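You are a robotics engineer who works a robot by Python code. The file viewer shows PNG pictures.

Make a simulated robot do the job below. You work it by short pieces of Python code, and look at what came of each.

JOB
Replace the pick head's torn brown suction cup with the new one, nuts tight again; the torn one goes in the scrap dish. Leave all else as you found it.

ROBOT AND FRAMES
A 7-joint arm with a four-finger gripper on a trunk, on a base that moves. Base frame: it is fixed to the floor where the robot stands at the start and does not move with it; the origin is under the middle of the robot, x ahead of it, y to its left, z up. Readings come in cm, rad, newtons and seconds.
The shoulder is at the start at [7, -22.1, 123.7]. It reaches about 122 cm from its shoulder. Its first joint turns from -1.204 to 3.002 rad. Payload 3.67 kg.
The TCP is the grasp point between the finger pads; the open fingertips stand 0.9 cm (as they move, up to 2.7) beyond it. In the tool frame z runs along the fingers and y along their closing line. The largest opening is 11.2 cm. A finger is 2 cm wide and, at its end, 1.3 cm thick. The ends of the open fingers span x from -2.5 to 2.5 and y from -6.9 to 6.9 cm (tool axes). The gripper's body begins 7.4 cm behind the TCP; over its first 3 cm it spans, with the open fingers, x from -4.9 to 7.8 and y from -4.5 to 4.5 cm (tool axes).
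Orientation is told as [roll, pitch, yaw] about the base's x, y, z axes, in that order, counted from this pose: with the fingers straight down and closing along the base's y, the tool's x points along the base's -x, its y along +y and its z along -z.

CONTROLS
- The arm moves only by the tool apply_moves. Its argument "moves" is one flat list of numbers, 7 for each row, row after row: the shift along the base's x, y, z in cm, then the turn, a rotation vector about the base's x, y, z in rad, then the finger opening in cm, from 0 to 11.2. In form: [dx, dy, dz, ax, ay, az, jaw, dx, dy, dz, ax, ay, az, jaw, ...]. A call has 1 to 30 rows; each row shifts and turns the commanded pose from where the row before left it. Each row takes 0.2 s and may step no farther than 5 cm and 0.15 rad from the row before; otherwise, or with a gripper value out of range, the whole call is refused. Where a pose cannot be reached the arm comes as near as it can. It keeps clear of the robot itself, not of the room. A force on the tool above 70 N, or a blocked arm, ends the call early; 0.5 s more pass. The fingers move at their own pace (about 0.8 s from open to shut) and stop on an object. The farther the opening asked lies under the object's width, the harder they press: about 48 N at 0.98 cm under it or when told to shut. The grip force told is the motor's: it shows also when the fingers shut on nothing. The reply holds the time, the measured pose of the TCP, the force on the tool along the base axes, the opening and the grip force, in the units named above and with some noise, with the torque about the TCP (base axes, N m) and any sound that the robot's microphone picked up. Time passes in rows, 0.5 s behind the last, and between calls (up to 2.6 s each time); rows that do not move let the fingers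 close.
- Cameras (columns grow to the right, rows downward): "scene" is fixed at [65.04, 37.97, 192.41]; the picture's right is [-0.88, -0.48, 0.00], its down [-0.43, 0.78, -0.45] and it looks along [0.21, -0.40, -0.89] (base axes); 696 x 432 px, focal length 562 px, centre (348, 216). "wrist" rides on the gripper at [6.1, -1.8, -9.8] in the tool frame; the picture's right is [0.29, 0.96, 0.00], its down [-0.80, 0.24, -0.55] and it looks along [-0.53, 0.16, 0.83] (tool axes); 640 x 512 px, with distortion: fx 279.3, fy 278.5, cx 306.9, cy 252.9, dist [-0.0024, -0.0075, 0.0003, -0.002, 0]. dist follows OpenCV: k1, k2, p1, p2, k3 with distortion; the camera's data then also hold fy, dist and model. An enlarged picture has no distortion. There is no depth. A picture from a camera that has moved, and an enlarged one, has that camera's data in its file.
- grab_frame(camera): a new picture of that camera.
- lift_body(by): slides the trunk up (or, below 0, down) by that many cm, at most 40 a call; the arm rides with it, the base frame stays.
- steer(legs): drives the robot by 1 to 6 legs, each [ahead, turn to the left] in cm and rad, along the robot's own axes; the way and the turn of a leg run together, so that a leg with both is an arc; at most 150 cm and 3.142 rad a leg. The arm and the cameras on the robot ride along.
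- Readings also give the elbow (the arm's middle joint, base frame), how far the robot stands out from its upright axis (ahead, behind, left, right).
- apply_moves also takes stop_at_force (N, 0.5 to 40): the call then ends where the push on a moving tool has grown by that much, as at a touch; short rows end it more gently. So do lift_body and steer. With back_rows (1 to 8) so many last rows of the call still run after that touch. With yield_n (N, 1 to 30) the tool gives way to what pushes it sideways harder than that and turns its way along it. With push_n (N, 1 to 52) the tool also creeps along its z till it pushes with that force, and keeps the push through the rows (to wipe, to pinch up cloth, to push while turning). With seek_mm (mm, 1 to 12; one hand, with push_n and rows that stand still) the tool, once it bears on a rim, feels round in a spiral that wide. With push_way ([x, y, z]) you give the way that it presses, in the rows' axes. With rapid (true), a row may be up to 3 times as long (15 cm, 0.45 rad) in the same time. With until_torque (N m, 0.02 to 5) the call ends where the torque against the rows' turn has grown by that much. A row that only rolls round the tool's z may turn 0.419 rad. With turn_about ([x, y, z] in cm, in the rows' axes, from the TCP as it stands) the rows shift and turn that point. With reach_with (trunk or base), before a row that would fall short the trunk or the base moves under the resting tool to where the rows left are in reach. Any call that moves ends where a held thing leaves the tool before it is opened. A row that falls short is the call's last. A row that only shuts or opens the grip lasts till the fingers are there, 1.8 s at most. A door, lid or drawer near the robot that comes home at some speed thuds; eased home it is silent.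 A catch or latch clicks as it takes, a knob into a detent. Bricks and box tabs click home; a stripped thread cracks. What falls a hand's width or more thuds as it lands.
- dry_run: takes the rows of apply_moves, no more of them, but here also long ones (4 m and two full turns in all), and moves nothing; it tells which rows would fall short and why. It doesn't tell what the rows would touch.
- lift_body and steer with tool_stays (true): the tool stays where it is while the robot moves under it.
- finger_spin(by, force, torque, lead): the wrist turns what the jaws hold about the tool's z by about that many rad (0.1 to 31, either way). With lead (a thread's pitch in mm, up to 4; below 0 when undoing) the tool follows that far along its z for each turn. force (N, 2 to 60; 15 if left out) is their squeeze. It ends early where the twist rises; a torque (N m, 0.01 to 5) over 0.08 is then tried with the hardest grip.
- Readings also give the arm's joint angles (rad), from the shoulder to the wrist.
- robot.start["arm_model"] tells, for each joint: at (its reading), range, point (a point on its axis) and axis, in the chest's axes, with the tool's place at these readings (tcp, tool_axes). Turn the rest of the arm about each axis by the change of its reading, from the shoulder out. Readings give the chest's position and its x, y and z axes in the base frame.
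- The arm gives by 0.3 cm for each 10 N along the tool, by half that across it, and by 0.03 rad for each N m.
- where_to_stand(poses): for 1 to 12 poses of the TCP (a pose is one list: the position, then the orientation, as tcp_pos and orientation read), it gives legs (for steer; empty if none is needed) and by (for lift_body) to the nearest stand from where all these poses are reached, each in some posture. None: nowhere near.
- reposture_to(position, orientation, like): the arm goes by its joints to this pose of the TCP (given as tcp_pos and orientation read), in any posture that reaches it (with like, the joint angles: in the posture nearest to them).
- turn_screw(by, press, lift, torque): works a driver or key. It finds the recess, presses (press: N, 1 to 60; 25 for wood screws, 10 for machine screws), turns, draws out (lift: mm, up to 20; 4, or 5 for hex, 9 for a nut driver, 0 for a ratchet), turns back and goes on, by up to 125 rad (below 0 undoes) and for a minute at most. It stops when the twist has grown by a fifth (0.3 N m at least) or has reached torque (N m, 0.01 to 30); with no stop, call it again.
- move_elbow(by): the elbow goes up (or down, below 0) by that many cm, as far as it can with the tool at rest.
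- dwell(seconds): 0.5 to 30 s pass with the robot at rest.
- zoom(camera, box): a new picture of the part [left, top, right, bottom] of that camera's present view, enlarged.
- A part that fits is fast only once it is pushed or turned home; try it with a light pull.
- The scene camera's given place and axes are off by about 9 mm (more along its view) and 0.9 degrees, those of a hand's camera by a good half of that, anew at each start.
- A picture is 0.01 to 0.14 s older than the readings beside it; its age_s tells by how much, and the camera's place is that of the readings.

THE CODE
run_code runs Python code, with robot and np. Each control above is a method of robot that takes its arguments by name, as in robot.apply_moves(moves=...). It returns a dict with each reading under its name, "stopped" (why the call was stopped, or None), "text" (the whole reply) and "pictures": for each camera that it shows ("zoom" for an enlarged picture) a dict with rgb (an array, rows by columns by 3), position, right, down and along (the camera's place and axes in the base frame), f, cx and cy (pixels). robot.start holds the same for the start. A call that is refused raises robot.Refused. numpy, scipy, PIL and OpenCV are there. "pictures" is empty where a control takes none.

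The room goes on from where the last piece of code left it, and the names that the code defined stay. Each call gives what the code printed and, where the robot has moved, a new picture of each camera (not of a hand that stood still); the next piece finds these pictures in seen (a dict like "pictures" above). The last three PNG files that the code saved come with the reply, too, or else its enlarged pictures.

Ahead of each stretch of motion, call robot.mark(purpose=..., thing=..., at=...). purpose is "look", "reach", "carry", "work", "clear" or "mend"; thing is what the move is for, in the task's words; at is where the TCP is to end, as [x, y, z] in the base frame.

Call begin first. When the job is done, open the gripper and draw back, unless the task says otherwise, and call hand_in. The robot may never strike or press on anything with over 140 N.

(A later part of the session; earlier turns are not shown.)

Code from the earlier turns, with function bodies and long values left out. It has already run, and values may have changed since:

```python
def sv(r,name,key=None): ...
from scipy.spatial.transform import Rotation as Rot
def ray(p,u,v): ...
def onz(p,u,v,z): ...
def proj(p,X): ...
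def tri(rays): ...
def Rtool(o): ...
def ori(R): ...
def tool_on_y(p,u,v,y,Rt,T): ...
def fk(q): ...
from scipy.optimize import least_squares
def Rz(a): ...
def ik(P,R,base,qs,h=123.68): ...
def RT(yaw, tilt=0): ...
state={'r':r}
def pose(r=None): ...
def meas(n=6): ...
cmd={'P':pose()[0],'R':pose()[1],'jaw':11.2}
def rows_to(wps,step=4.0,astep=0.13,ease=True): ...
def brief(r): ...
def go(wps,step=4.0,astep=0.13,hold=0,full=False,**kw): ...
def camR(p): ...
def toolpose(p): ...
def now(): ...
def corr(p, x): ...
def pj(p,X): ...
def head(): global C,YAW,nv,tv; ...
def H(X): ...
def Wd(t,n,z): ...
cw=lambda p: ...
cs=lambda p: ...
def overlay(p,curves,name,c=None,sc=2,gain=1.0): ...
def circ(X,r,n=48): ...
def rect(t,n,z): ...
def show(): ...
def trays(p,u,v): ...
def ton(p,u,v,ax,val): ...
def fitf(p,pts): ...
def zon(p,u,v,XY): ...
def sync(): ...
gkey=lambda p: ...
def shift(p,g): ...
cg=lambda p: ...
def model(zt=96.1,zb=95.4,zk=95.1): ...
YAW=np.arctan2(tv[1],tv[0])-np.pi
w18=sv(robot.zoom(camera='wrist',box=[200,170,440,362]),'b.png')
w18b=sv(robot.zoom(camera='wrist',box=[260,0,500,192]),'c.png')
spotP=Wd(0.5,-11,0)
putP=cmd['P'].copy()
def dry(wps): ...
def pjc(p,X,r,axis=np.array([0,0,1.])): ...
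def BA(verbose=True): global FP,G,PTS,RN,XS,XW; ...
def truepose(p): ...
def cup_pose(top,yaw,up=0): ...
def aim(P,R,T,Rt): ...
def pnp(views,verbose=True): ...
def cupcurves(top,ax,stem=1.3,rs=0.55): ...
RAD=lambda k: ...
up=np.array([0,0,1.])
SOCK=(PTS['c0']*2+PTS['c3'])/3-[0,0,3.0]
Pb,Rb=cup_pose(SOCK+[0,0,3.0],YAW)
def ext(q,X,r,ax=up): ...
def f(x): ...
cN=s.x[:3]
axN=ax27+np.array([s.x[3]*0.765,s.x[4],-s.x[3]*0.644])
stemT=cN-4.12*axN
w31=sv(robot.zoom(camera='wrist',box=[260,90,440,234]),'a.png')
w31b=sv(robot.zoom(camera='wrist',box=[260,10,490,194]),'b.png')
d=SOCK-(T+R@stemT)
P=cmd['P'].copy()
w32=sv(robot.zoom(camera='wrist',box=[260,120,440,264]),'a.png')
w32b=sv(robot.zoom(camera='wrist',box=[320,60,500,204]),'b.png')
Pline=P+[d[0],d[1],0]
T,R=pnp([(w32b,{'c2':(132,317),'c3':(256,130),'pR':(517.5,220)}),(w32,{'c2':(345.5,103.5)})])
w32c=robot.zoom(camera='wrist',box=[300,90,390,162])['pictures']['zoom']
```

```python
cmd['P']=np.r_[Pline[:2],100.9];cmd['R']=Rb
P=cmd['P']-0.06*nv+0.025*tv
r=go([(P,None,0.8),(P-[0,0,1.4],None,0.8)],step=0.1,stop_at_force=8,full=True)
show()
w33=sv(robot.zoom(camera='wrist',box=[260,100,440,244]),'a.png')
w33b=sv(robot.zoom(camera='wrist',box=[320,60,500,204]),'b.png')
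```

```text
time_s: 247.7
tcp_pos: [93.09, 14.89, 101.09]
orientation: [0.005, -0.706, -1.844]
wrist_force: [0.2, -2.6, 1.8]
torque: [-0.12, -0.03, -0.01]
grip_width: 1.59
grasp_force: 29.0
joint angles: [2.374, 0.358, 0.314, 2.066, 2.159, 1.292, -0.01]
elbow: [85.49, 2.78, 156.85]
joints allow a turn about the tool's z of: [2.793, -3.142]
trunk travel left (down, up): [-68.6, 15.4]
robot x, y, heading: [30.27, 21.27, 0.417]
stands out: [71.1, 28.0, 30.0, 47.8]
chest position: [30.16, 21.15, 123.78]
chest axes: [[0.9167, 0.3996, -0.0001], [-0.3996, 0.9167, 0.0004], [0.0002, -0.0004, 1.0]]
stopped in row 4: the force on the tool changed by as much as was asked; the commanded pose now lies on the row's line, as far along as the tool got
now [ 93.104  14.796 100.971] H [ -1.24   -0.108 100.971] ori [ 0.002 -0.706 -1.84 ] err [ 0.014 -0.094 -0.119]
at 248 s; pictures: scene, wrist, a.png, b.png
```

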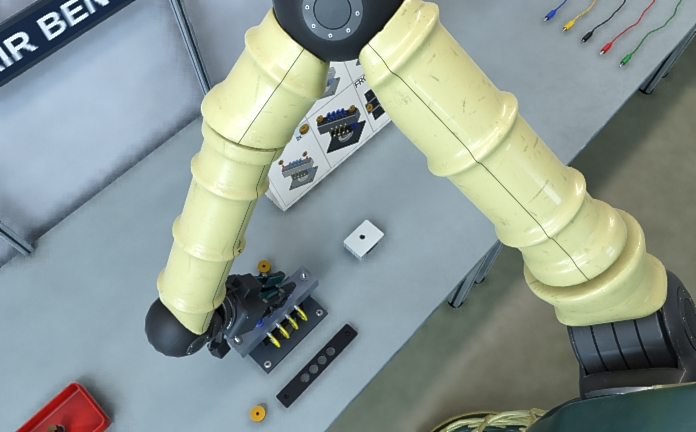

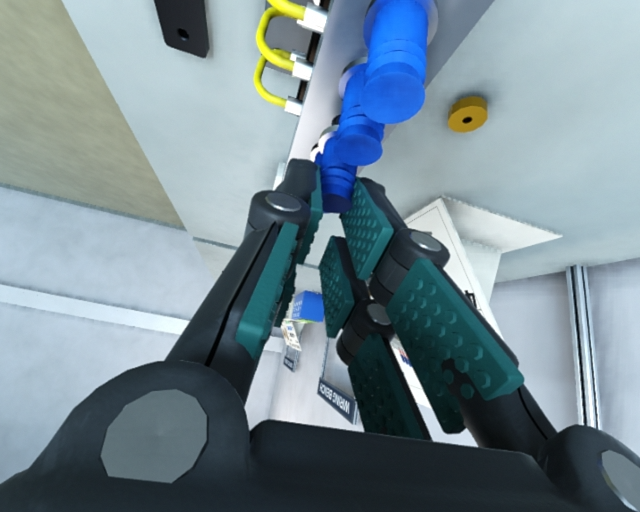

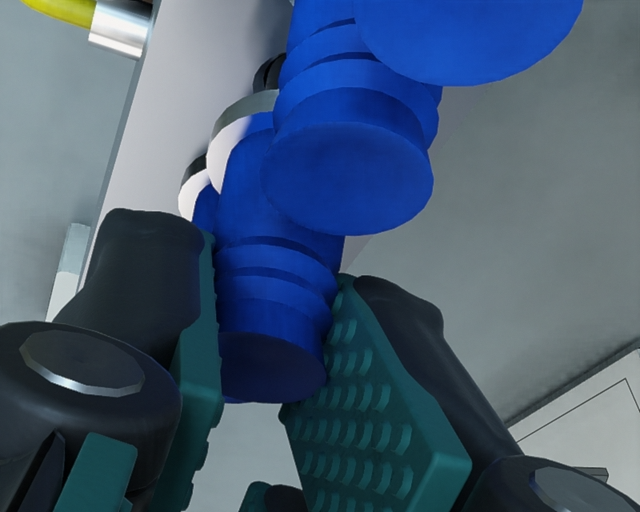

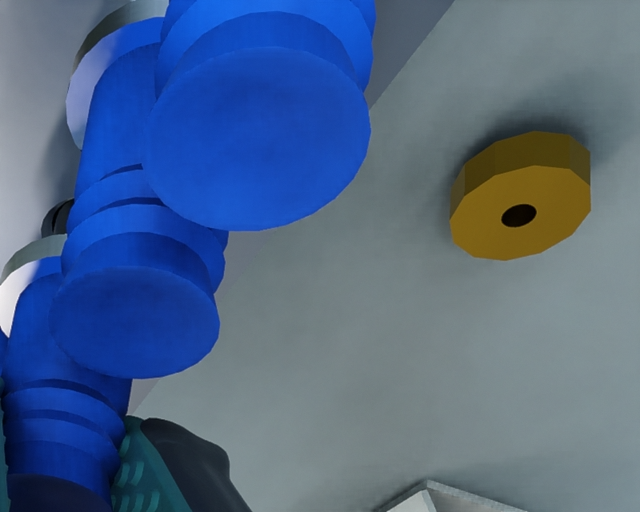

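```python
robot.mark(purpose='work',thing='new suction cup',at=[93.1,14.85,99.95])
r=robot.apply_moves(moves=[0,0,0,0,0,0,0.8]*3,push_n=8,seek_mm=1.5,push_way=[0,0,-1]);print(r['text']);state['r']=r
show()
w34=sv(robot.zoom(camera='wrist',box=[260,120,440,264]),'a.png')
w34b=sv(robot.zoom(camera='wrist',box=[320,60,500,204]),'b.png')
```

```text
time_s: 267.0
tcp_pos: [92.86, 14.8, 99.89]
orientation: [-0.007, -0.671, -1.835]
wrist_force: [3.2, -3.6, 7.2]
mean force: [0.02, -1.05, 6.85]
torque: [-0.18, -0.19, -0.13]
grip_width: 1.59
grasp_force: 28.7
joint angles: [2.363, 0.387, 0.321, 2.073, 2.135, 1.269, -0.003]
elbow: [86.26, 1.31, 155.71]
joints allow a turn about the tool's z of: [3.665, -3.142]
the tool went since the first touch: [-0.03, -0.17, -0.02]
trunk travel left (down, up): [-68.6, 15.4]
robot x, y, heading: [30.27, 21.27, 0.417]
stands out: [70.8, 28.0, 30.0, 49.3]
chest position: [30.14, 21.15, 123.79]
chest axes: [[0.9166, 0.3997, 0.0002], [-0.3997, 0.9166, 0.0003], [0.0, -0.0004, 1.0]]
now [ 93.115  14.581 100.071] H [ -1.445  -0.04  100.071] ori [-0.01  -0.671 -1.832] err [ 0.025 -0.309 -1.019]
at 267 s; pictures: scene, wrist, a.png, b.png
```

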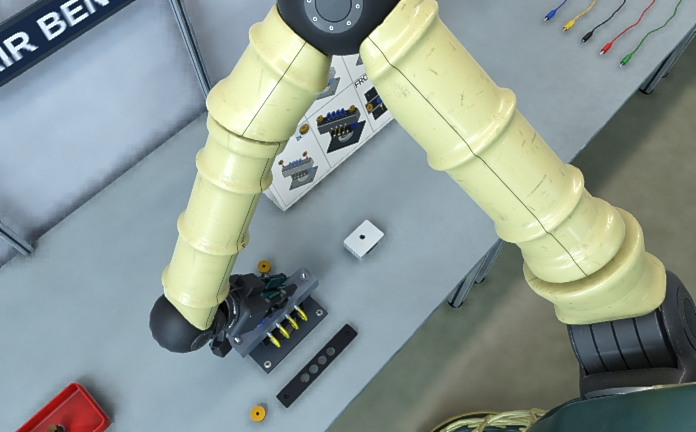

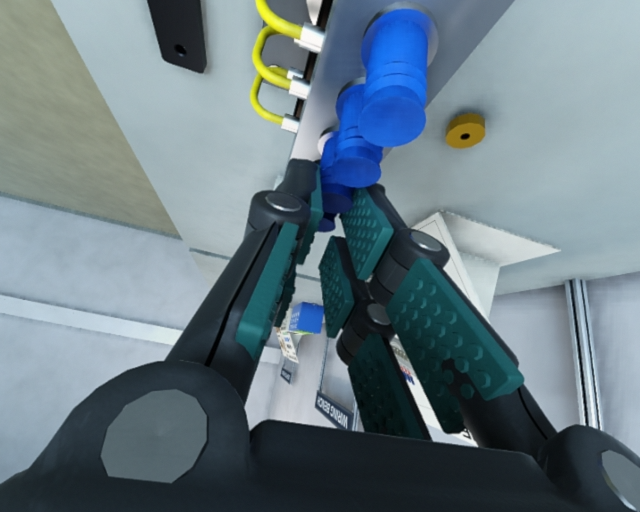

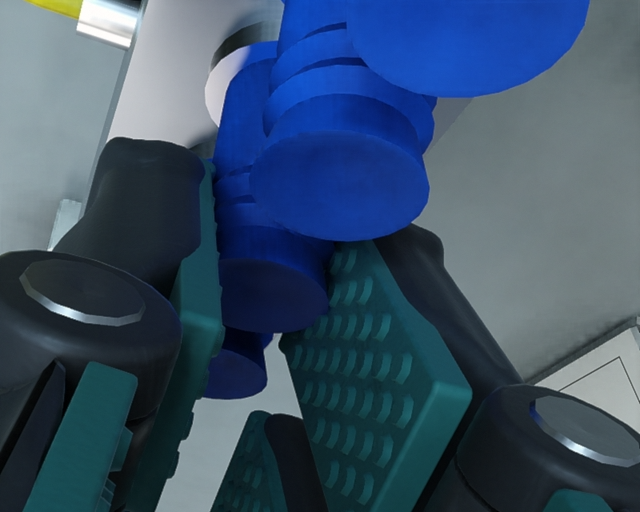

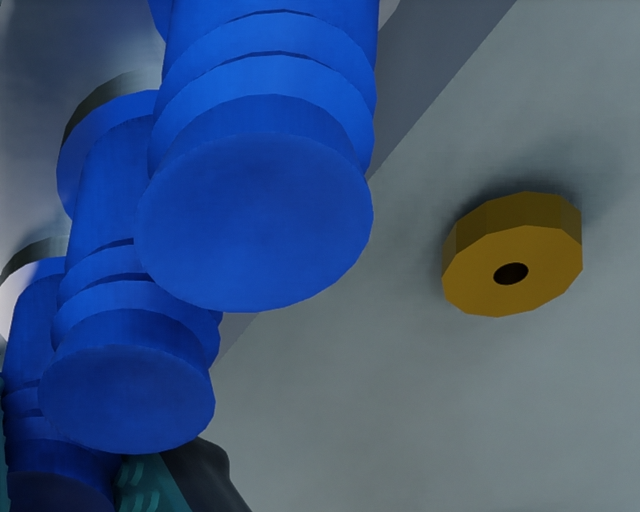

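```python
sync();P=cmd['P'].copy()
robot.mark(purpose='clear',thing='new suction cup',at=list(P+[0,0,3]))
go([(P+[0,0,0.1],None,3.2),(P+[0,0,0.15],None,3.2),(P+[0,0,3.0],None,3.2,1.0)])
show()
w35=robot.zoom(camera='wrist',box=[240,10,490,210])['pictures']['zoom']
sv({'pictures':{'zoom':w35}},'b.png')
overlay(w35,sum([cupcurves(PTS[k],up)[:3] for k in ('c0','c1','c2','c3')],[]),'a.png',cg,gain=1.3)
```

```text
t 268.4 tcp [92.99, 14.76, 102.74] ori [-0.021, -0.668, -1.821] F [-1.8, 0.3, -1.0] Tq [0.02, 0.05, 0.01] w 3.14 gf 0.2 stop None
now [ 93.108  14.621 102.605] H [ -1.408  -0.058 102.605] ori [-0.023 -0.667 -1.821] err [ 0.06   0.021 -0.355]
at 268 s; pictures: scene, wrist, b.png, a.png
```

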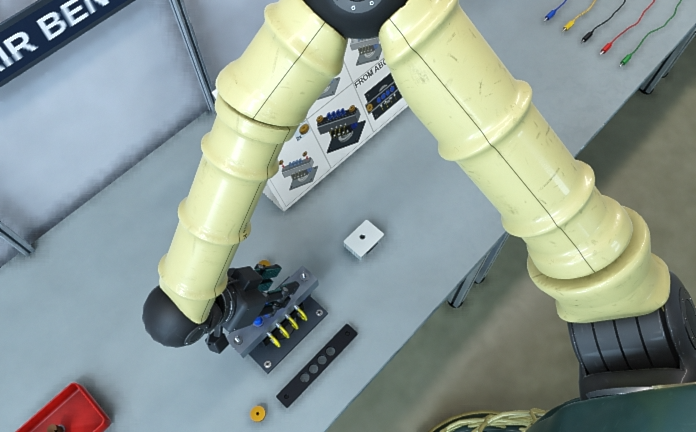

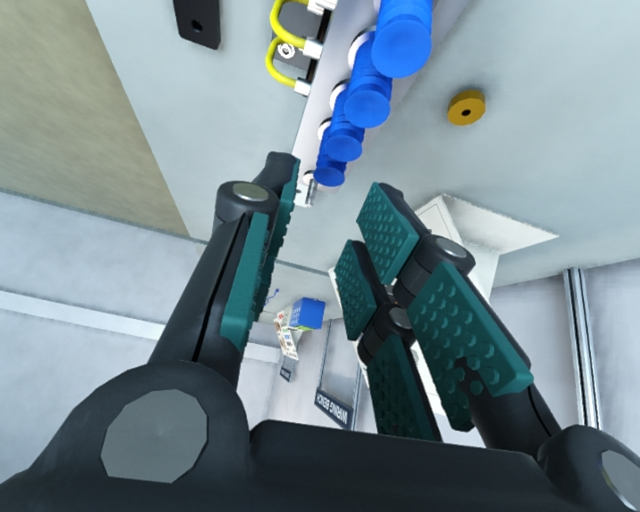

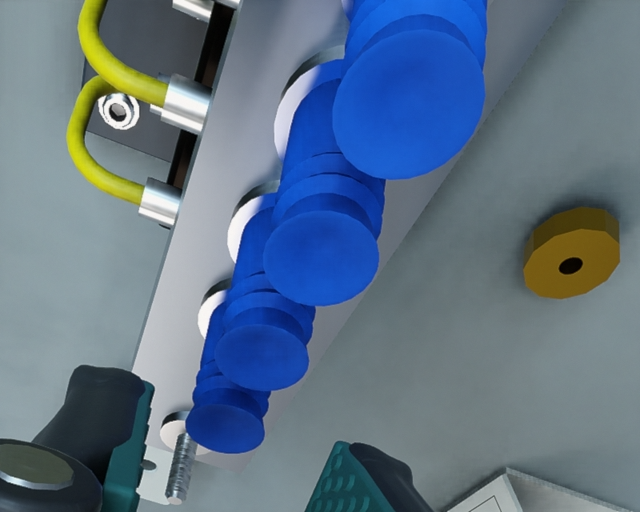

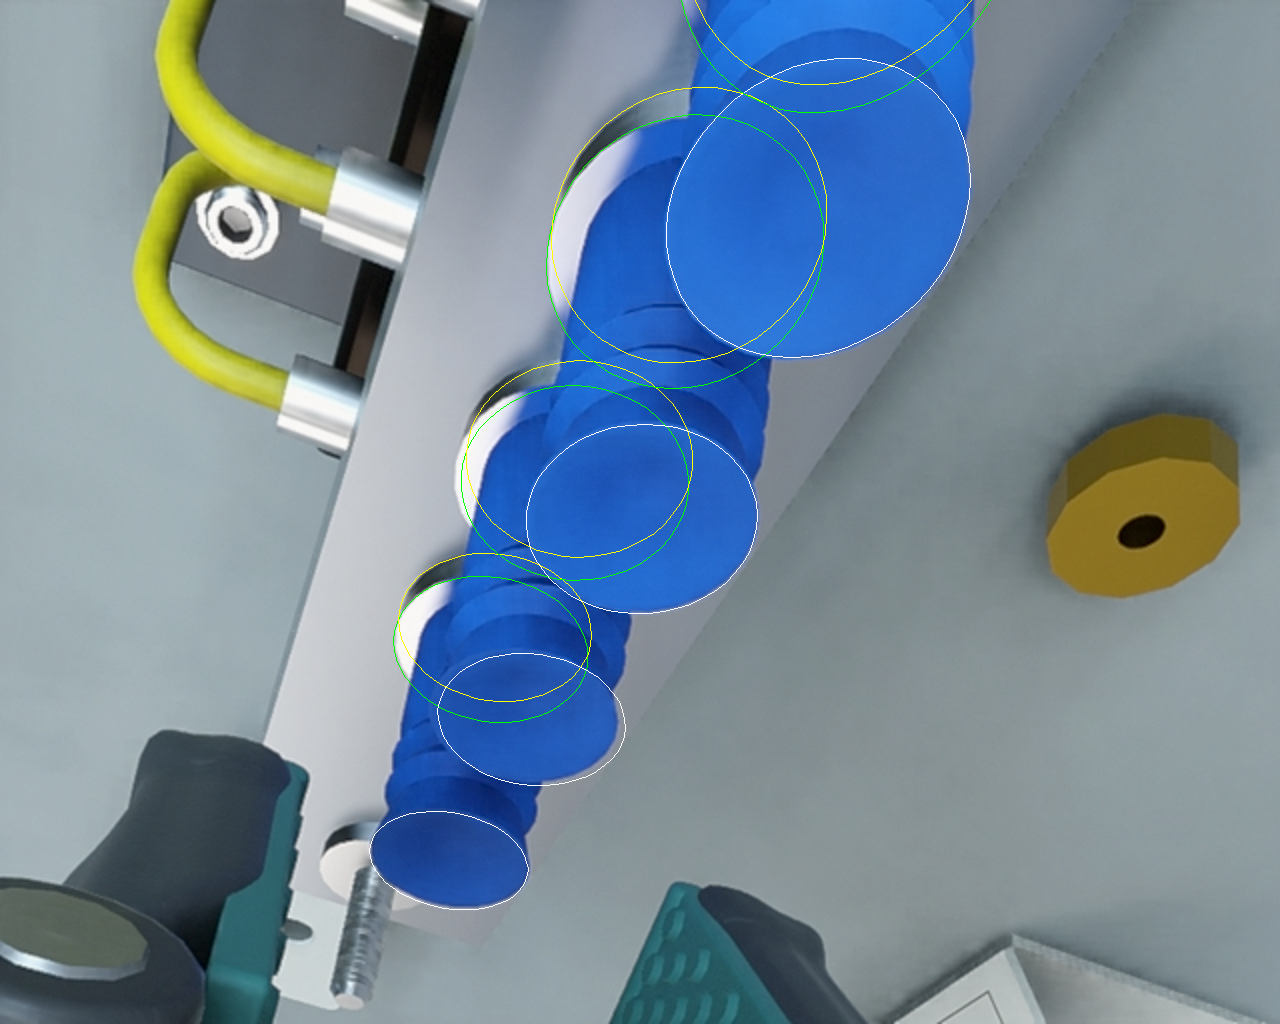

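```python
T,R=pnp([(w35,{'c3':(409,104),'c2':(321,258),'c0':(224.5,429),'sR':(174.5,501),'bR':(118.5,111),'pR':(570.5,265.5)})])
PTS['c1']=onz(cg(w35),261.5,357.5,PTS['c2'][2]);print(H(PTS['c1']))
cmd['P'],cmd['R']=T,R
robot.mark(purpose='reach',thing='retaining plate',at=list(putP))
r=go([(Wd(-0.4,-6,103.5),RT(YAW,0.42),4.2,3.0),(spotP+[0,0,99.5],RT(YAW,0.15),4.2,2.5),(spotP+[0,0,91.7],RT(YAW),4.2,2.0)])
show()
w36=sv(robot.zoom(camera='wrist',box=[200,130,440,322]),'a.png')
w36b=sv(robot.zoom(camera='wrist',box=[260,0,500,192]),'b.png')
s36=sv(robot.zoom(camera='scene',box=[216,258,332,362]),'c.png')
```

```text
g [-0.002  0.033  0.056  0.001 -0.     0.001] res [-0.   0.4  0.7  0.7 -0.1  0.6 -0.1 -0.1 -0.1  0.4 -0.  -0.  -0.1  0.1
 -0.3  0.   0.9 -0.4] 
H [ -1.376  -0.068 102.661] ori [-0.023 -0.666 -1.82 ]
[-1.042 -0.067 97.873]
t 270.7 tcp [83.0, 19.5, 91.95] ori [-0.004, -0.006, -1.844] F [-0.1, -0.6, -0.5] Tq [0.05, 0.03, 0.01] w 4.16 gf 0.1 stop None
now [82.809 19.448 91.748] H [  0.492 -11.272  91.748] ori [-0.004 -0.006 -1.84 ] err [-0.263  0.07   0.048]
at 271 s; pictures: scene, wrist, a.png, b.png, c.png
```

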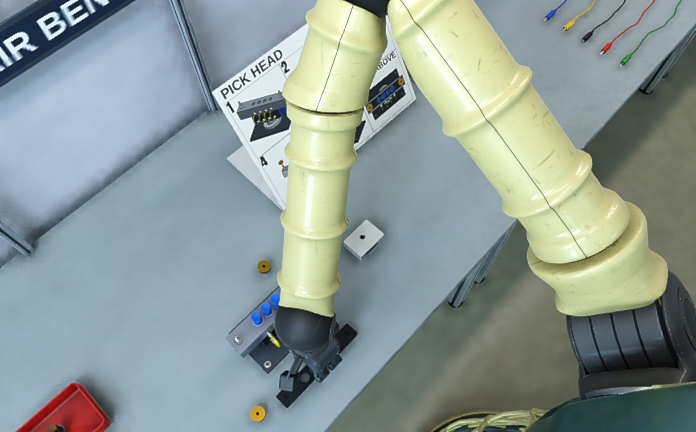

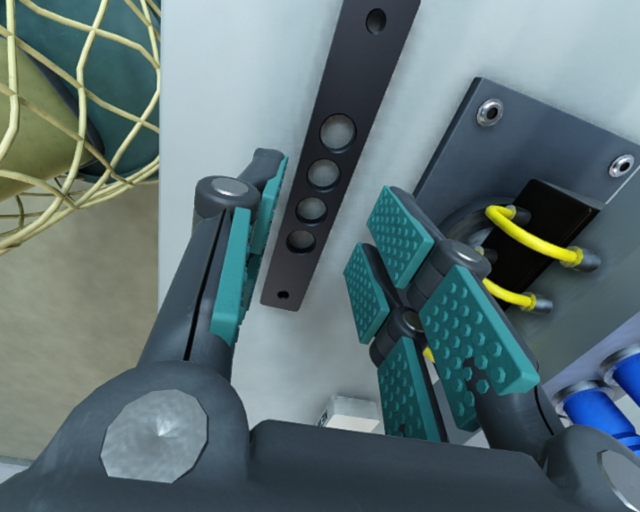

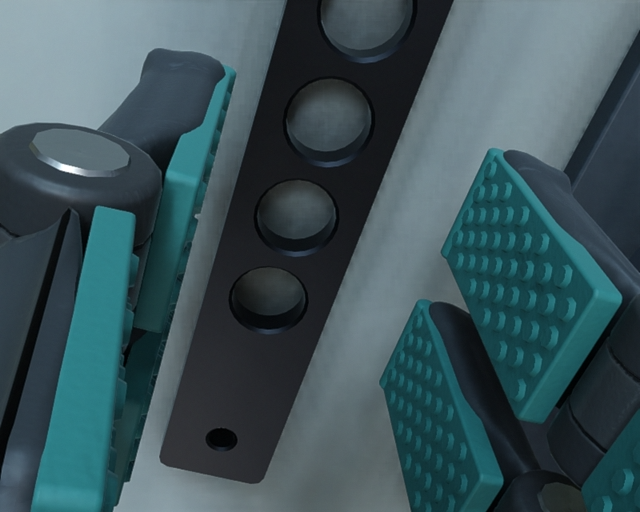

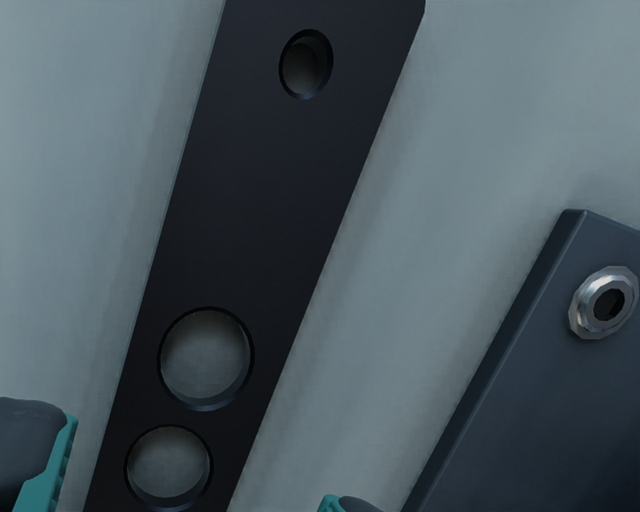

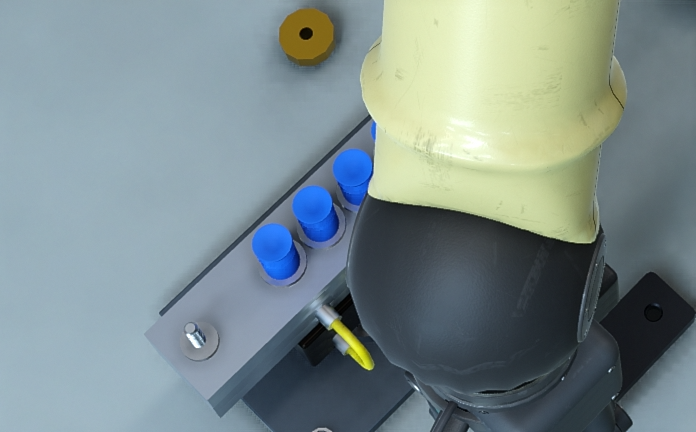

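```python
def platefit(views):
    T,R=toolpose(views[0][0])
    def f(x):
        Rp=Rot.from_rotvec(x[3:]).as_matrix();res=[[x[3]/0.005]]
        for p,o in views:
            q=cw(p)
            for t,uv in o.items(): res.append(pjc(q,T+R@(x[:3]+Rp@[t,0,0]),0.97 if abs(t)<5 else 0.42,R@Rp[:,2])-uv)
        return np.concatenate(res)
    s=least_squares(f,[0,0,2,0,0,0],x_scale='jac');print('plate in tool',s.x,s.fun.round(1));return s.x
pl0=platefit([(w18,{1.125:(338.5,100),-1.125:(296,213),-3.375:(261.5,306),-8.01:(205,458.5)}),(w18b,{3.375:(229,415.5),8.01:(377,21)})])
pl1=platefit([(w36,{1.125:(329,122),-1.125:(296,217.5),-3.375:(268.5,300),-8.01:(221.5,439.5)}),(w36b,{3.375:(206,358.5),8.01:(306,64.5)})])
T,R=toolpose(w36);d=R@(pl1[:3]-[0,0,pl0[2]]);print(d,H(T+d))
```

```text
plate in tool [-0.113  0.003  2.002 -0.     0.     0.004] [-0.   0.3 -0.5  0.6 -0.6 -0.1  0.4 -0.1  0.1 -0.8  0.7  0.2 -0.1]
plate in tool [-0.034  0.058  6.08  -0.     0.007 -0.   ] [-0.  -0.  -0.3  0.5 -0.1 -0.  -0.  -0.1  0.1 -0.4  0.5  0.1 -0.1]
[ 0.025 -0.066 -4.077] [  0.435 -11.23   87.671]
at 271 s; pictures: none, as the robot has not moved
```

```python
cmd['R']=RT(YAW,0.005)
go([(cmd['P']+d+[0,0,0.03],RT(YAW),4.2)],step=0.5,stop_at_force=4)
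go([(cmd['P'],None,2.0)],hold=2)
show()
w37=sv(robot.zoom(camera='wrist',box=[200,170,440,362]),'a.png')
w37b=sv(robot.zoom(camera='wrist',box=[260,0,500,192]),'b.png')
```

```text
t 272.8 tcp [82.78, 19.34, 87.72] ori [-0.002, 0.004, -1.843] F [-0.3, 0.0, 0.1] Tq [-0.01, -0.04, -0.03] w 4.16 gf 0.1 stop None
t 273.8 tcp [82.81, 19.38, 87.75] ori [-0.002, 0.004, -1.843] F [0.9, -0.4, 0.5] Tq [0.12, -0.06, -0.03] w 3.01 gf 47.7 stop None
now [83.088 19.217 87.752] H [  0.344 -10.941  87.752] ori [-0.002  0.007 -1.841] err [-0.008 -0.095  0.1  ]
at 274 s; pictures: scene, wrist, a.png, b.png
```

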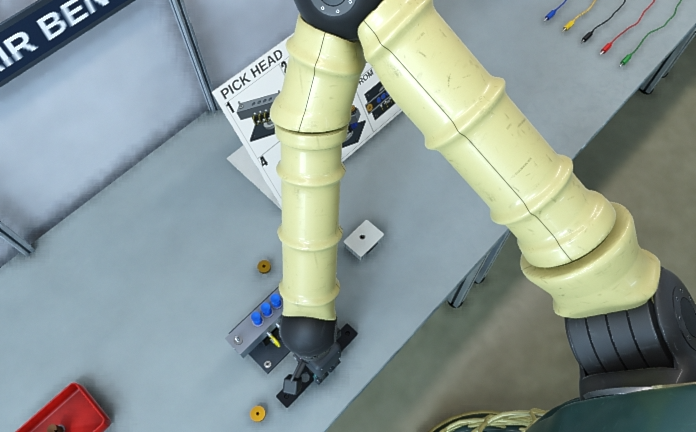

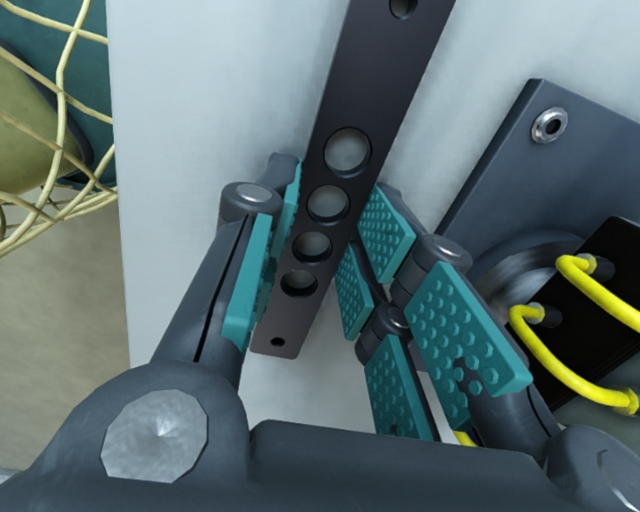

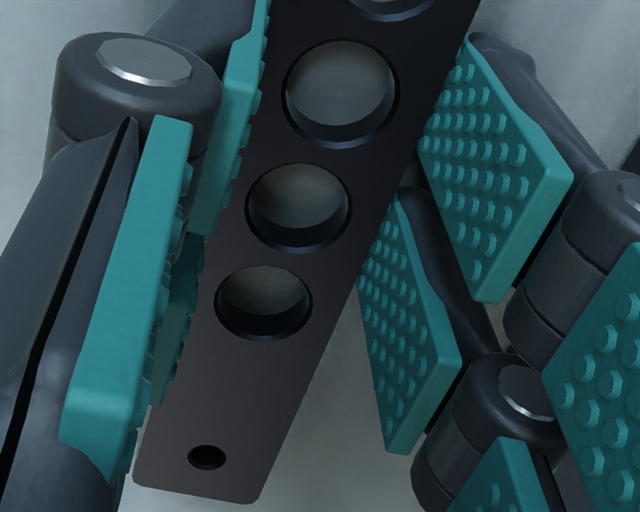

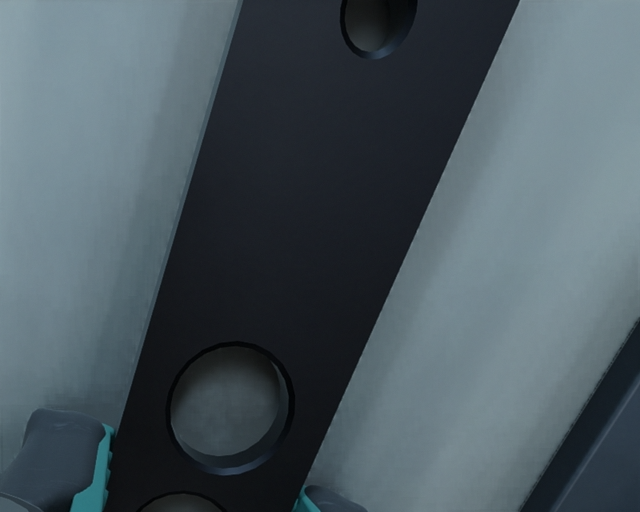

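```python
robot.mark(purpose='carry',thing='retaining plate',at=list(Wd(0,0,97.95)))
P=cmd['P'].copy()
r=go([(P+[0,0,1.5],None,2.0,1.5),(Wd(0.4,-10.3,99),None,2.0,3.0),(Wd(0.2,-6,102),None,2.0,3.0),(Wd(0.05,-0.7,102),None,2.0,2.0),(Wd(0.05,0.05,101.2),None,2.0,0.6)])
show()
w38=sv(robot.zoom(camera='wrist',box=[200,170,440,362]),'a.png')
w38b=sv(robot.zoom(camera='wrist',box=[230,0,470,192]),'b.png')
s38=sv(robot.zoom(camera='scene',box=[216,258,332,362]),'c.png')
```

```text
t 276.8 tcp [93.52, 16.2, 101.26] ori [-0.002, 0.004, -1.843] F [0.5, 1.1, -1.1] Tq [-0.01, -0.02, 0.02] w 3.01 gf 48.1 stop None
now [ 93.521  15.923 101.251] H [ -0.043  -0.007 101.251] ori [-0.001  0.006 -1.842] err [-0.08  -0.074  0.051]
at 277 s; pictures: scene, wrist, a.png, b.png, c.png
```

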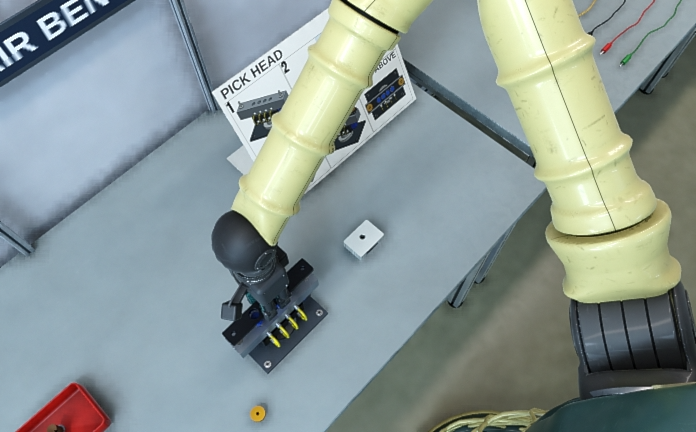

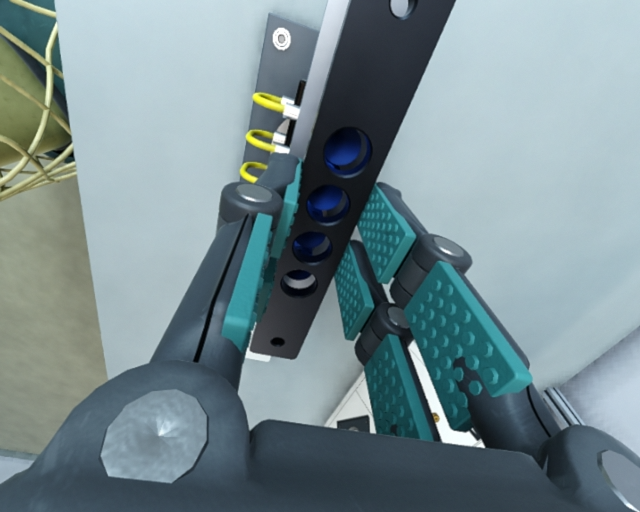

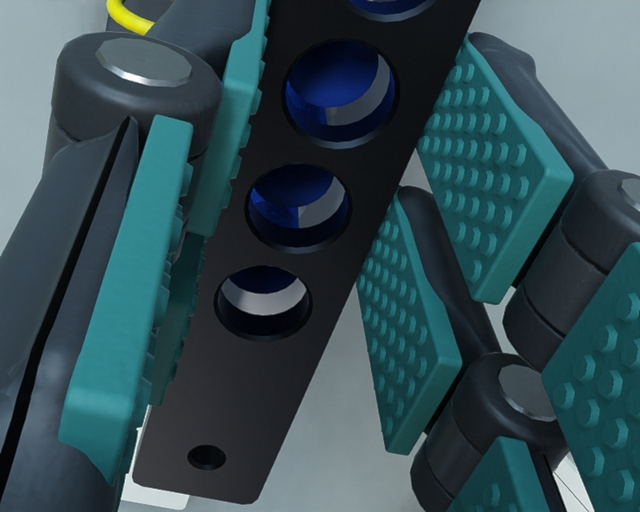

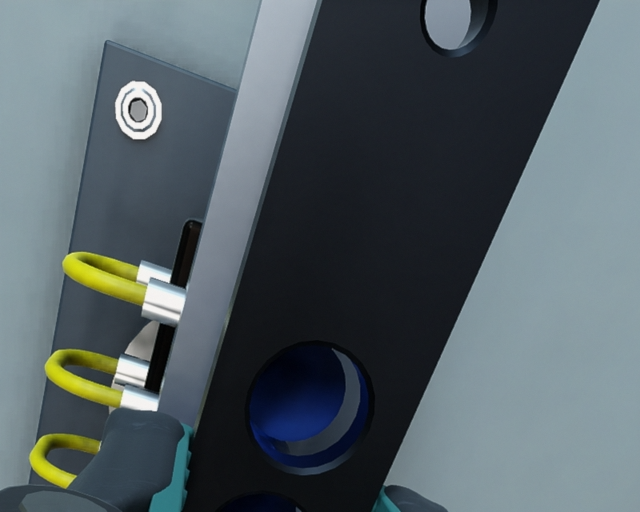

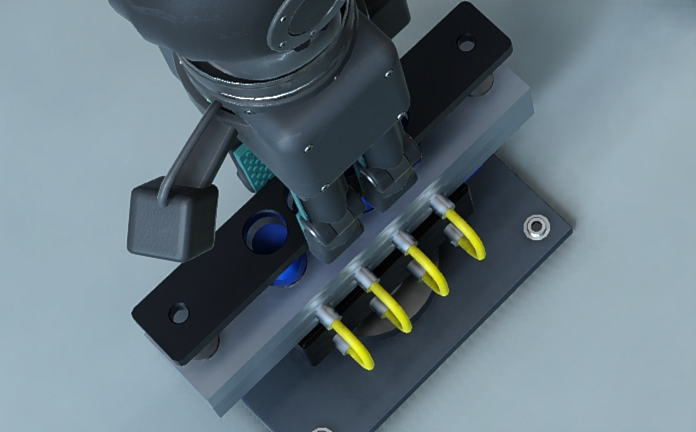

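```python
pl2=platefit([(w38,{1.125:(340.5,93),-1.125:(298.5,207),-3.375:(263.5,302),-8.01:(206.5,457)}),(w38b,{3.375:(310.5,407.5),8.01:(458,7)})])
def pnp2(pts,rims,sc,pl):
    p0=pts[0][0]
    def f(g):
        res=[g/[.08,.08,.08,.002,.002,.002]]
        for p,o in pts:
            q=corr(shift(p,g),XW)
            for k,uv in o.items(): res.append((pjc(q,PTS[k],RAD(k))-uv)/1.3)
        for p,k,uvs in rims:
            q=corr(shift(p,g),XW);res.append(np.array([np.linalg.norm(onz(q,*uv,PTS[k][2])-PTS[k])-0.82 for uv in uvs])/0.04)
        T,R=toolpose(shift(p0,g));Rp=Rot.from_rotvec(pl[3:]).as_matrix()
        for p,t,uv in sc: res.append((pj(cs(p),T+R@(pl[:3]+Rp@[t,0,0]))-uv)/0.8)
        return np.concatenate(res)
    s=least_squares(f,np.zeros(6),x_scale='jac');G[gkey(p0)]=s.x;T,R=truepose(p0);Rp=Rot.from_rotvec(pl[3:]).as_matrix()
    E=[T+R@(pl[:3]+Rp@[t,0,0]) for t in (8.01,-8.01)]
    print(s.x,s.fun.round(1),'\nholes',H(E[0]),H(E[1]),'studs',H(PTS['sL']),H(PTS['sR']));return T,R,E
rims=[(w38b,'c3',[(333,349),(341,367),(345,388),(341,409),(329,426),(311,437),(290,441),(272,438)]),(w38,'c2',[(379,58),(376,77),(364,94),(347,104),(327,108)]),(w38,'c0',[(296,278),(285,288),(268,292),(250,289),(237,279)])]
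pnp2([(w38b,{'bL':(138.5,110)})],rims,[],pl2)
T,R,E=pnp2([(w38b,{'bL':(138.5,110)})],rims,[(s38,8.01,(178.5,313)),(s38,-8.01,(466.5,42.5))],pl2)
```

```text
plate in tool [-0.004  0.005  2.026 -0.    -0.007  0.002] [-0.   0.3 -0.4  0.1 -0.  -0.1  0.4  0.2 -0.  -0.9 -0.1  0.4  0.1]
[ 0.043  0.07   0.037 -0.002 -0.    -0.   ] [ 0.5  0.9  0.5 -0.9 -0.1 -0.2  0.2  0.8  0.1 -0.9 -0.4  0.2  0.4  0.1
  0.3  0.8 -0.3 -0.1  0.   0.1  0.9 -0.5  0.4  0.2 -0.4 -1.8] 
holes [ 8.051  0.046 99.24 ] [-7.968 -0.008 99.284] studs [ 8.033 -0.006 97.166] [-7.991 -0.019 97.174]
[ 0.05   0.077  0.047 -0.002  0.    -0.001] [ 0.6  1.   0.6 -0.9  0.  -0.4  0.1  1.   0.3 -0.6 -0.2  0.4  0.5  0.1
  0.2  0.6 -0.1  0.1  0.1  0.2  0.9 -0.3  0.5  0.2 -0.4 -1.8  0.9  0.5
  0.5 -0.1] 
holes [ 8.059  0.053 99.248] [-7.96  -0.006 99.295] studs [ 8.033 -0.006 97.166] [-7.991 -0.019 97.174]
at 277 s; pictures: none, as the robot has not moved
```

```python
P=cmd['P']-0.03*tv-0.035*nv;Rc=Rz(0.003)@cmd['R'];Pline=P.copy()
r=go([(P-[0,0,0.3],Rc,2.0,0.3),(P-[0,0,3.7],None,2.0)],step=0.15,stop_at_force=4,full=True)
show()
w39=sv(robot.zoom(camera='wrist',box=[200,170,440,362]),'a.png')
w39b=sv(robot.zoom(camera='wrist',box=[260,0,500,192]),'b.png')
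s39=sv(robot.zoom(camera='scene',box=[216,258,332,362]),'c.png')
```

```text
time_s: 282.0
tcp_pos: [93.39, 16.0, 98.25]
orientation: [-0.005, 0.007, -1.84]
wrist_force: [-1.3, 1.2, -0.7]
torque: [0.05, 0.04, 0.03]
grip_width: 3.01
grasp_force: 48.2
joint angles: [2.52, 0.712, 0.248, 2.251, 1.878, 0.754, 0.045]
elbow: [82.81, -16.65, 154.31]
joints allow a turn about the tool's z of: [3.665, -3.142]
trunk travel left (down, up): [-68.6, 15.4]
robot x, y, heading: [30.27, 21.27, 0.417]
stands out: [62.8, 28.0, 30.0, 65.0]
chest position: [30.07, 21.13, 123.86]
chest axes: [[0.9167, 0.3997, -0.0001], [-0.3997, 0.9167, 0.0003], [0.0002, -0.0002, 1.0]]
stopped in row 24: the force on the tool changed by as much as was asked; the commanded pose now lies on the row's line, as far along as the tool got
now [93.67  15.852 97.995] H [-0.071  0.155 97.995] ori [-0.003  0.006 -1.84 ] err [ 0.28  -0.148 -0.255]
at 282 s; pictures: scene, wrist, a.png, b.png, c.png
```

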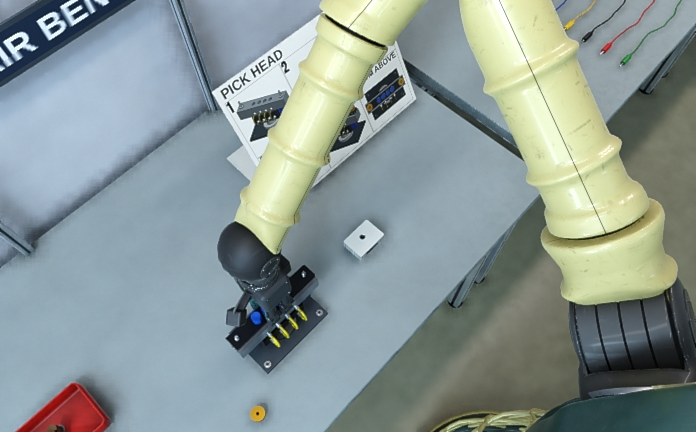

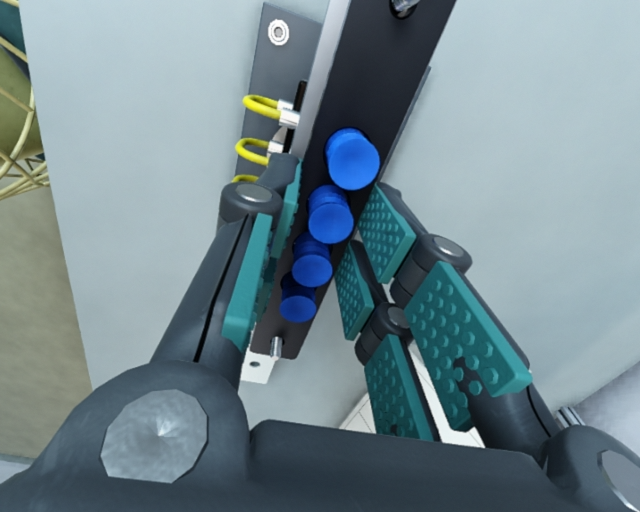

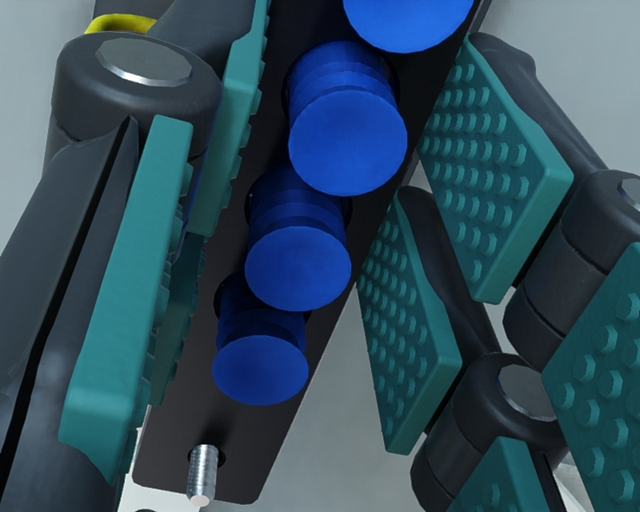

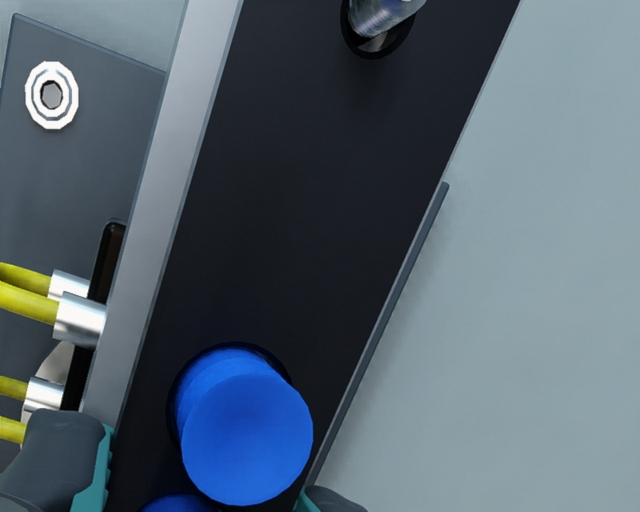

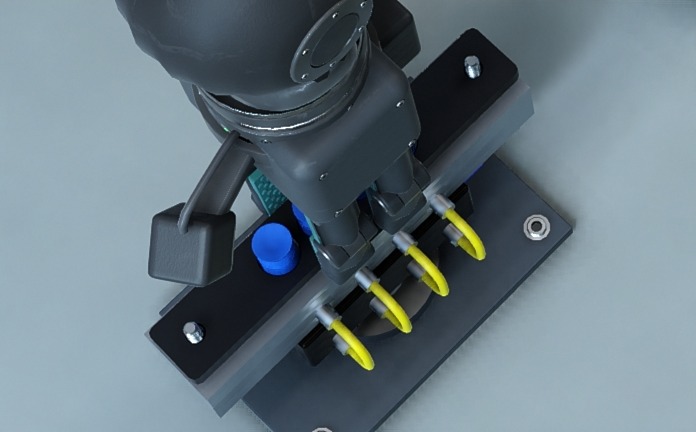

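```python
T,R=pnp([(w39,{'c2':(348,142.5),'c1':(298,268.5),'c0':(260,370),'sR':(199.5,501)}),(w39b,{'bL':(51.5,94.5),'c3':(247,438.5)})])
cmd['P'],cmd['R']=T,Rot.from_matrix([R,RT(YAW)]).mean().as_matrix()
P=cmd['P'].copy()
robot.mark(purpose='clear',thing='retaining plate',at=list(P+[0,0,4]))
go([(P,None,4.2),(P+[0,0,4],None,4.2,1.4)])
w40=sv(robot.zoom(camera='wrist',box=[200,130,440,322]),'b.png')
robot.mark(purpose='reach',thing='right nut',at=list(PTS['pR']+[0,0,1.8]))
nR=PTS['pR']*[1,1,0]
go([(Wd(-2.5,4.5,102.7),RT(YAW),3.8,3),(Wd(-5.3,9.5,100),None,3.8,3),(nR+[0,0,90.3],None,3.8,2.5)])
show()
w41=sv(robot.zoom(camera='wrist',box=[240,140,400,268]),'a.png')
s41=sv(robot.zoom(camera='scene',box=[216,258,332,362]),'c.png')
```

```text
g [-0.1    0.037 -0.028 -0.001 -0.    -0.   ] res [-1.2  0.5 -0.3 -0.3 -0.1 -0.1  0.   0.7 -1.  -2.4  0.1  0.9  0.3  0.5
  0.2  0.1  0.2  0.1] 
H [-0.062  0.049 97.967] ori [-0.003  0.006 -1.84 ]
t 283.5 tcp [93.43, 16.1, 101.94] ori [-0.001, 0.002, -1.84] F [0.4, 0.1, -0.2] Tq [0.01, 0.01, -0.01] w 4.18 gf 0.1 stop None
t 285.8 tcp [101.75, 7.63, 90.57] ori [0.003, -0.001, -1.839] F [-1.0, -0.3, 0.2] Tq [0.0, -0.03, -0.02] w 3.74 gf 0.0 stop None
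now [101.937   7.457  90.488] H [-5.952 10.365 90.488] ori [ 0.001  0.001 -1.839] err [-0.184  0.008  0.188]
at 286 s; pictures: scene, wrist, b.png, a.png, c.png
```

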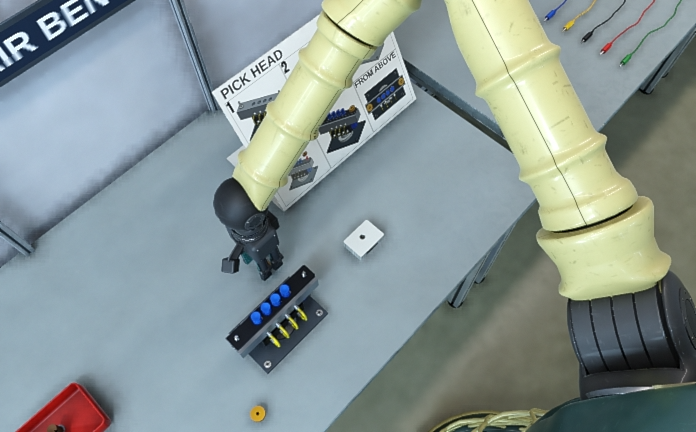

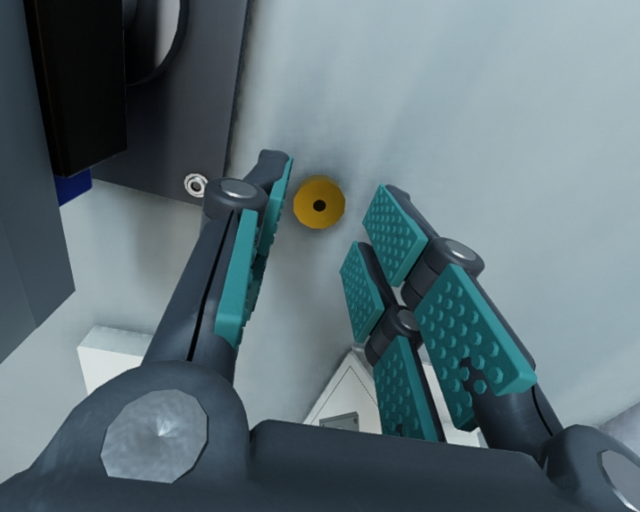

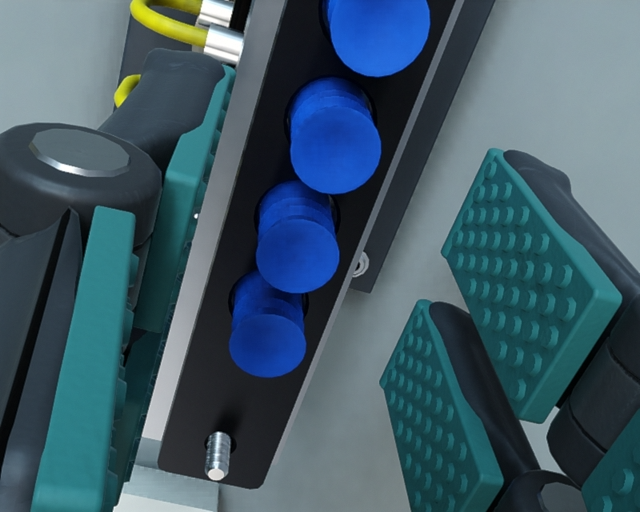

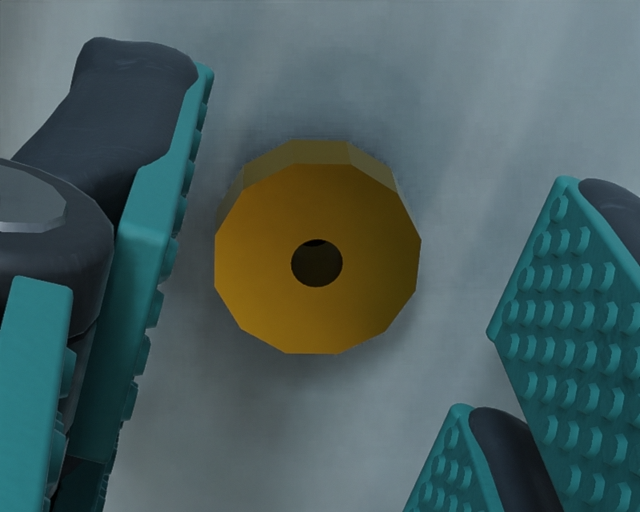

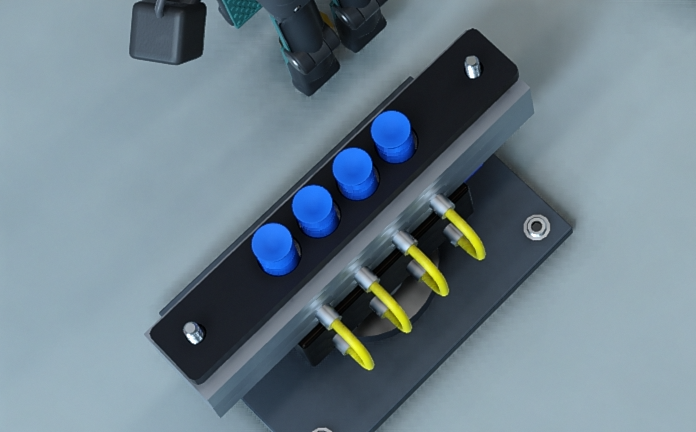

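```python
def nutfit(p,c,corners):
    T,R=toolpose(p);q=cw(p)
    def f(x):
        X=T+R@x;return np.r_[pj(q,X)-c,np.array([np.linalg.norm(onz(q,*uv,X[2])-X)-RN for uv in corners])/0.02]
    s=least_squares(f,[0,0,3]);print('nut in tool',s.x,s.fun.round(1));return s.x
x=nutfit(w41,(316.5,263),[(289,164),(353,165),(399,192),(421,240),(417,289),(386,332),(335,353),(286,353),(239,328),(215,283),(215,233),(244,188)])
T,R=toolpose(w41);d=R@(x-[0,0,1.7]);print(d)
assert np.linalg.norm(d[:2])<0.4 and -3<d[2]<-2
go([(cmd['P']+d,None,3.6)],step=0.5,stop_at_force=4)
go([(cmd['P'],None,1.4)],hold=2)
w42=sv(robot.zoom(camera='wrist',box=[240,160,400,288]),'a.png')
```

```text
nut in tool [0.099 0.048 4.244] [ 0.4  0.1 -0.2 -0.3  0.6 -0.4  0.3  0.7 -1.   0.2  0.7 -0.8  0.1  0.2]
[ 0.077  0.084 -2.544]
t 287.5 tcp [102.0, 7.66, 87.94] ori [0.001, 0.001, -1.839] F [-0.6, -0.4, -0.1] Tq [0.04, -0.01, 0.0] w 3.48 gf 0.0 stop None
t 288.5 tcp [102.05, 7.73, 87.92] ori [0.001, 0.001, -1.839] F [-0.1, 0.1, 0.2] Tq [0.01, -0.03, -0.01] w 2.45 gf 43.4 stop None
at 289 s; pictures: scene, wrist, a.png
```

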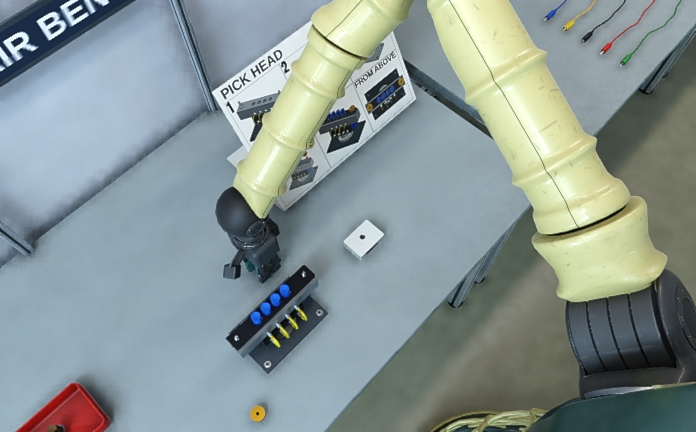

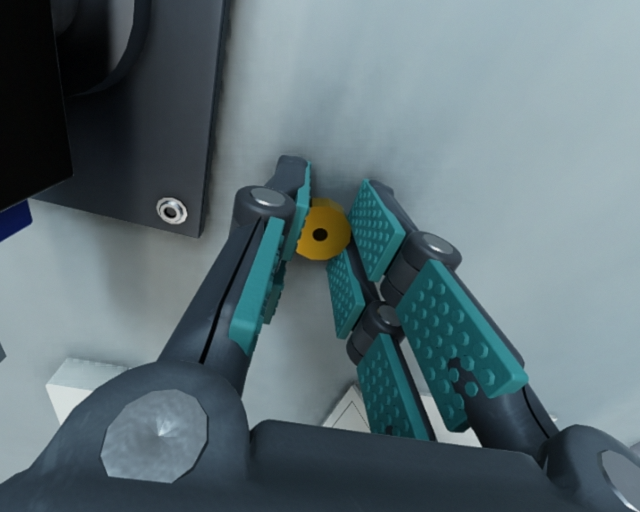

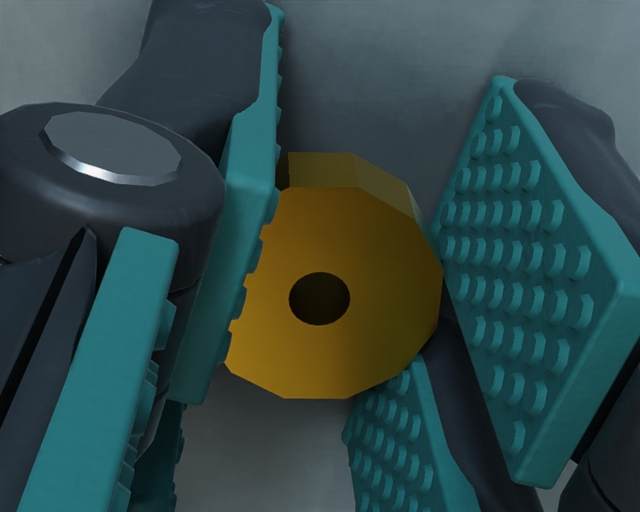

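```python
xn=nutfit(w42,(319.5,298.5),[(359,187),(415,219),(443,274),(339,399),(283,398),(289,186)])
sR=PTS['sR']*[1,1,0]
robot.mark(purpose='carry',thing='right nut',at=list(sR+[0,0,99.5]))
P=cmd['P'].copy()
r=go([(P+[0,0,1.5],None,1.4,1.5),(Wd(-6.2,9.5,99),None,1.4,3.3),(Wd(-7,5,102),None,1.4,3.0),(Wd(-7.9,0.7,101.8),None,1.4,2.2),(sR+[0,0,100.7],None,1.4,0.7)])
print(r['joint angles']);show()
w43=sv(robot.zoom(camera='wrist',box=[240,160,400,288]),'a.png')
w43b=sv(robot.zoom(camera='wrist',box=[235,10,435,170]),'b.png')
s43=sv(robot.zoom(camera='scene',box=[270,240,340,300]),'c.png')
```

```text
nut in tool [-0.063  0.005  1.526] [-0.3  0.1  0.  -0.1 -0.3 -0.2  0.4  0.2]
t 291.0 tcp [91.14, 8.42, 100.94] ori [0.001, 0.001, -1.839] F [-1.2, -1.0, -0.5] Tq [0.0, -0.06, 0.0] w 2.45 gf 43.1 stop None
[2.738, 0.855, 0.082, 2.334, 1.847, 0.85, -0.051]
now [ 91.369   8.216 100.765] H [ -8.044  -0.021 100.765] ori [-0.001  0.002 -1.839] err [-0.017 -0.051  0.065]
at 291 s; pictures: scene, wrist, a.png, b.png, c.png
```

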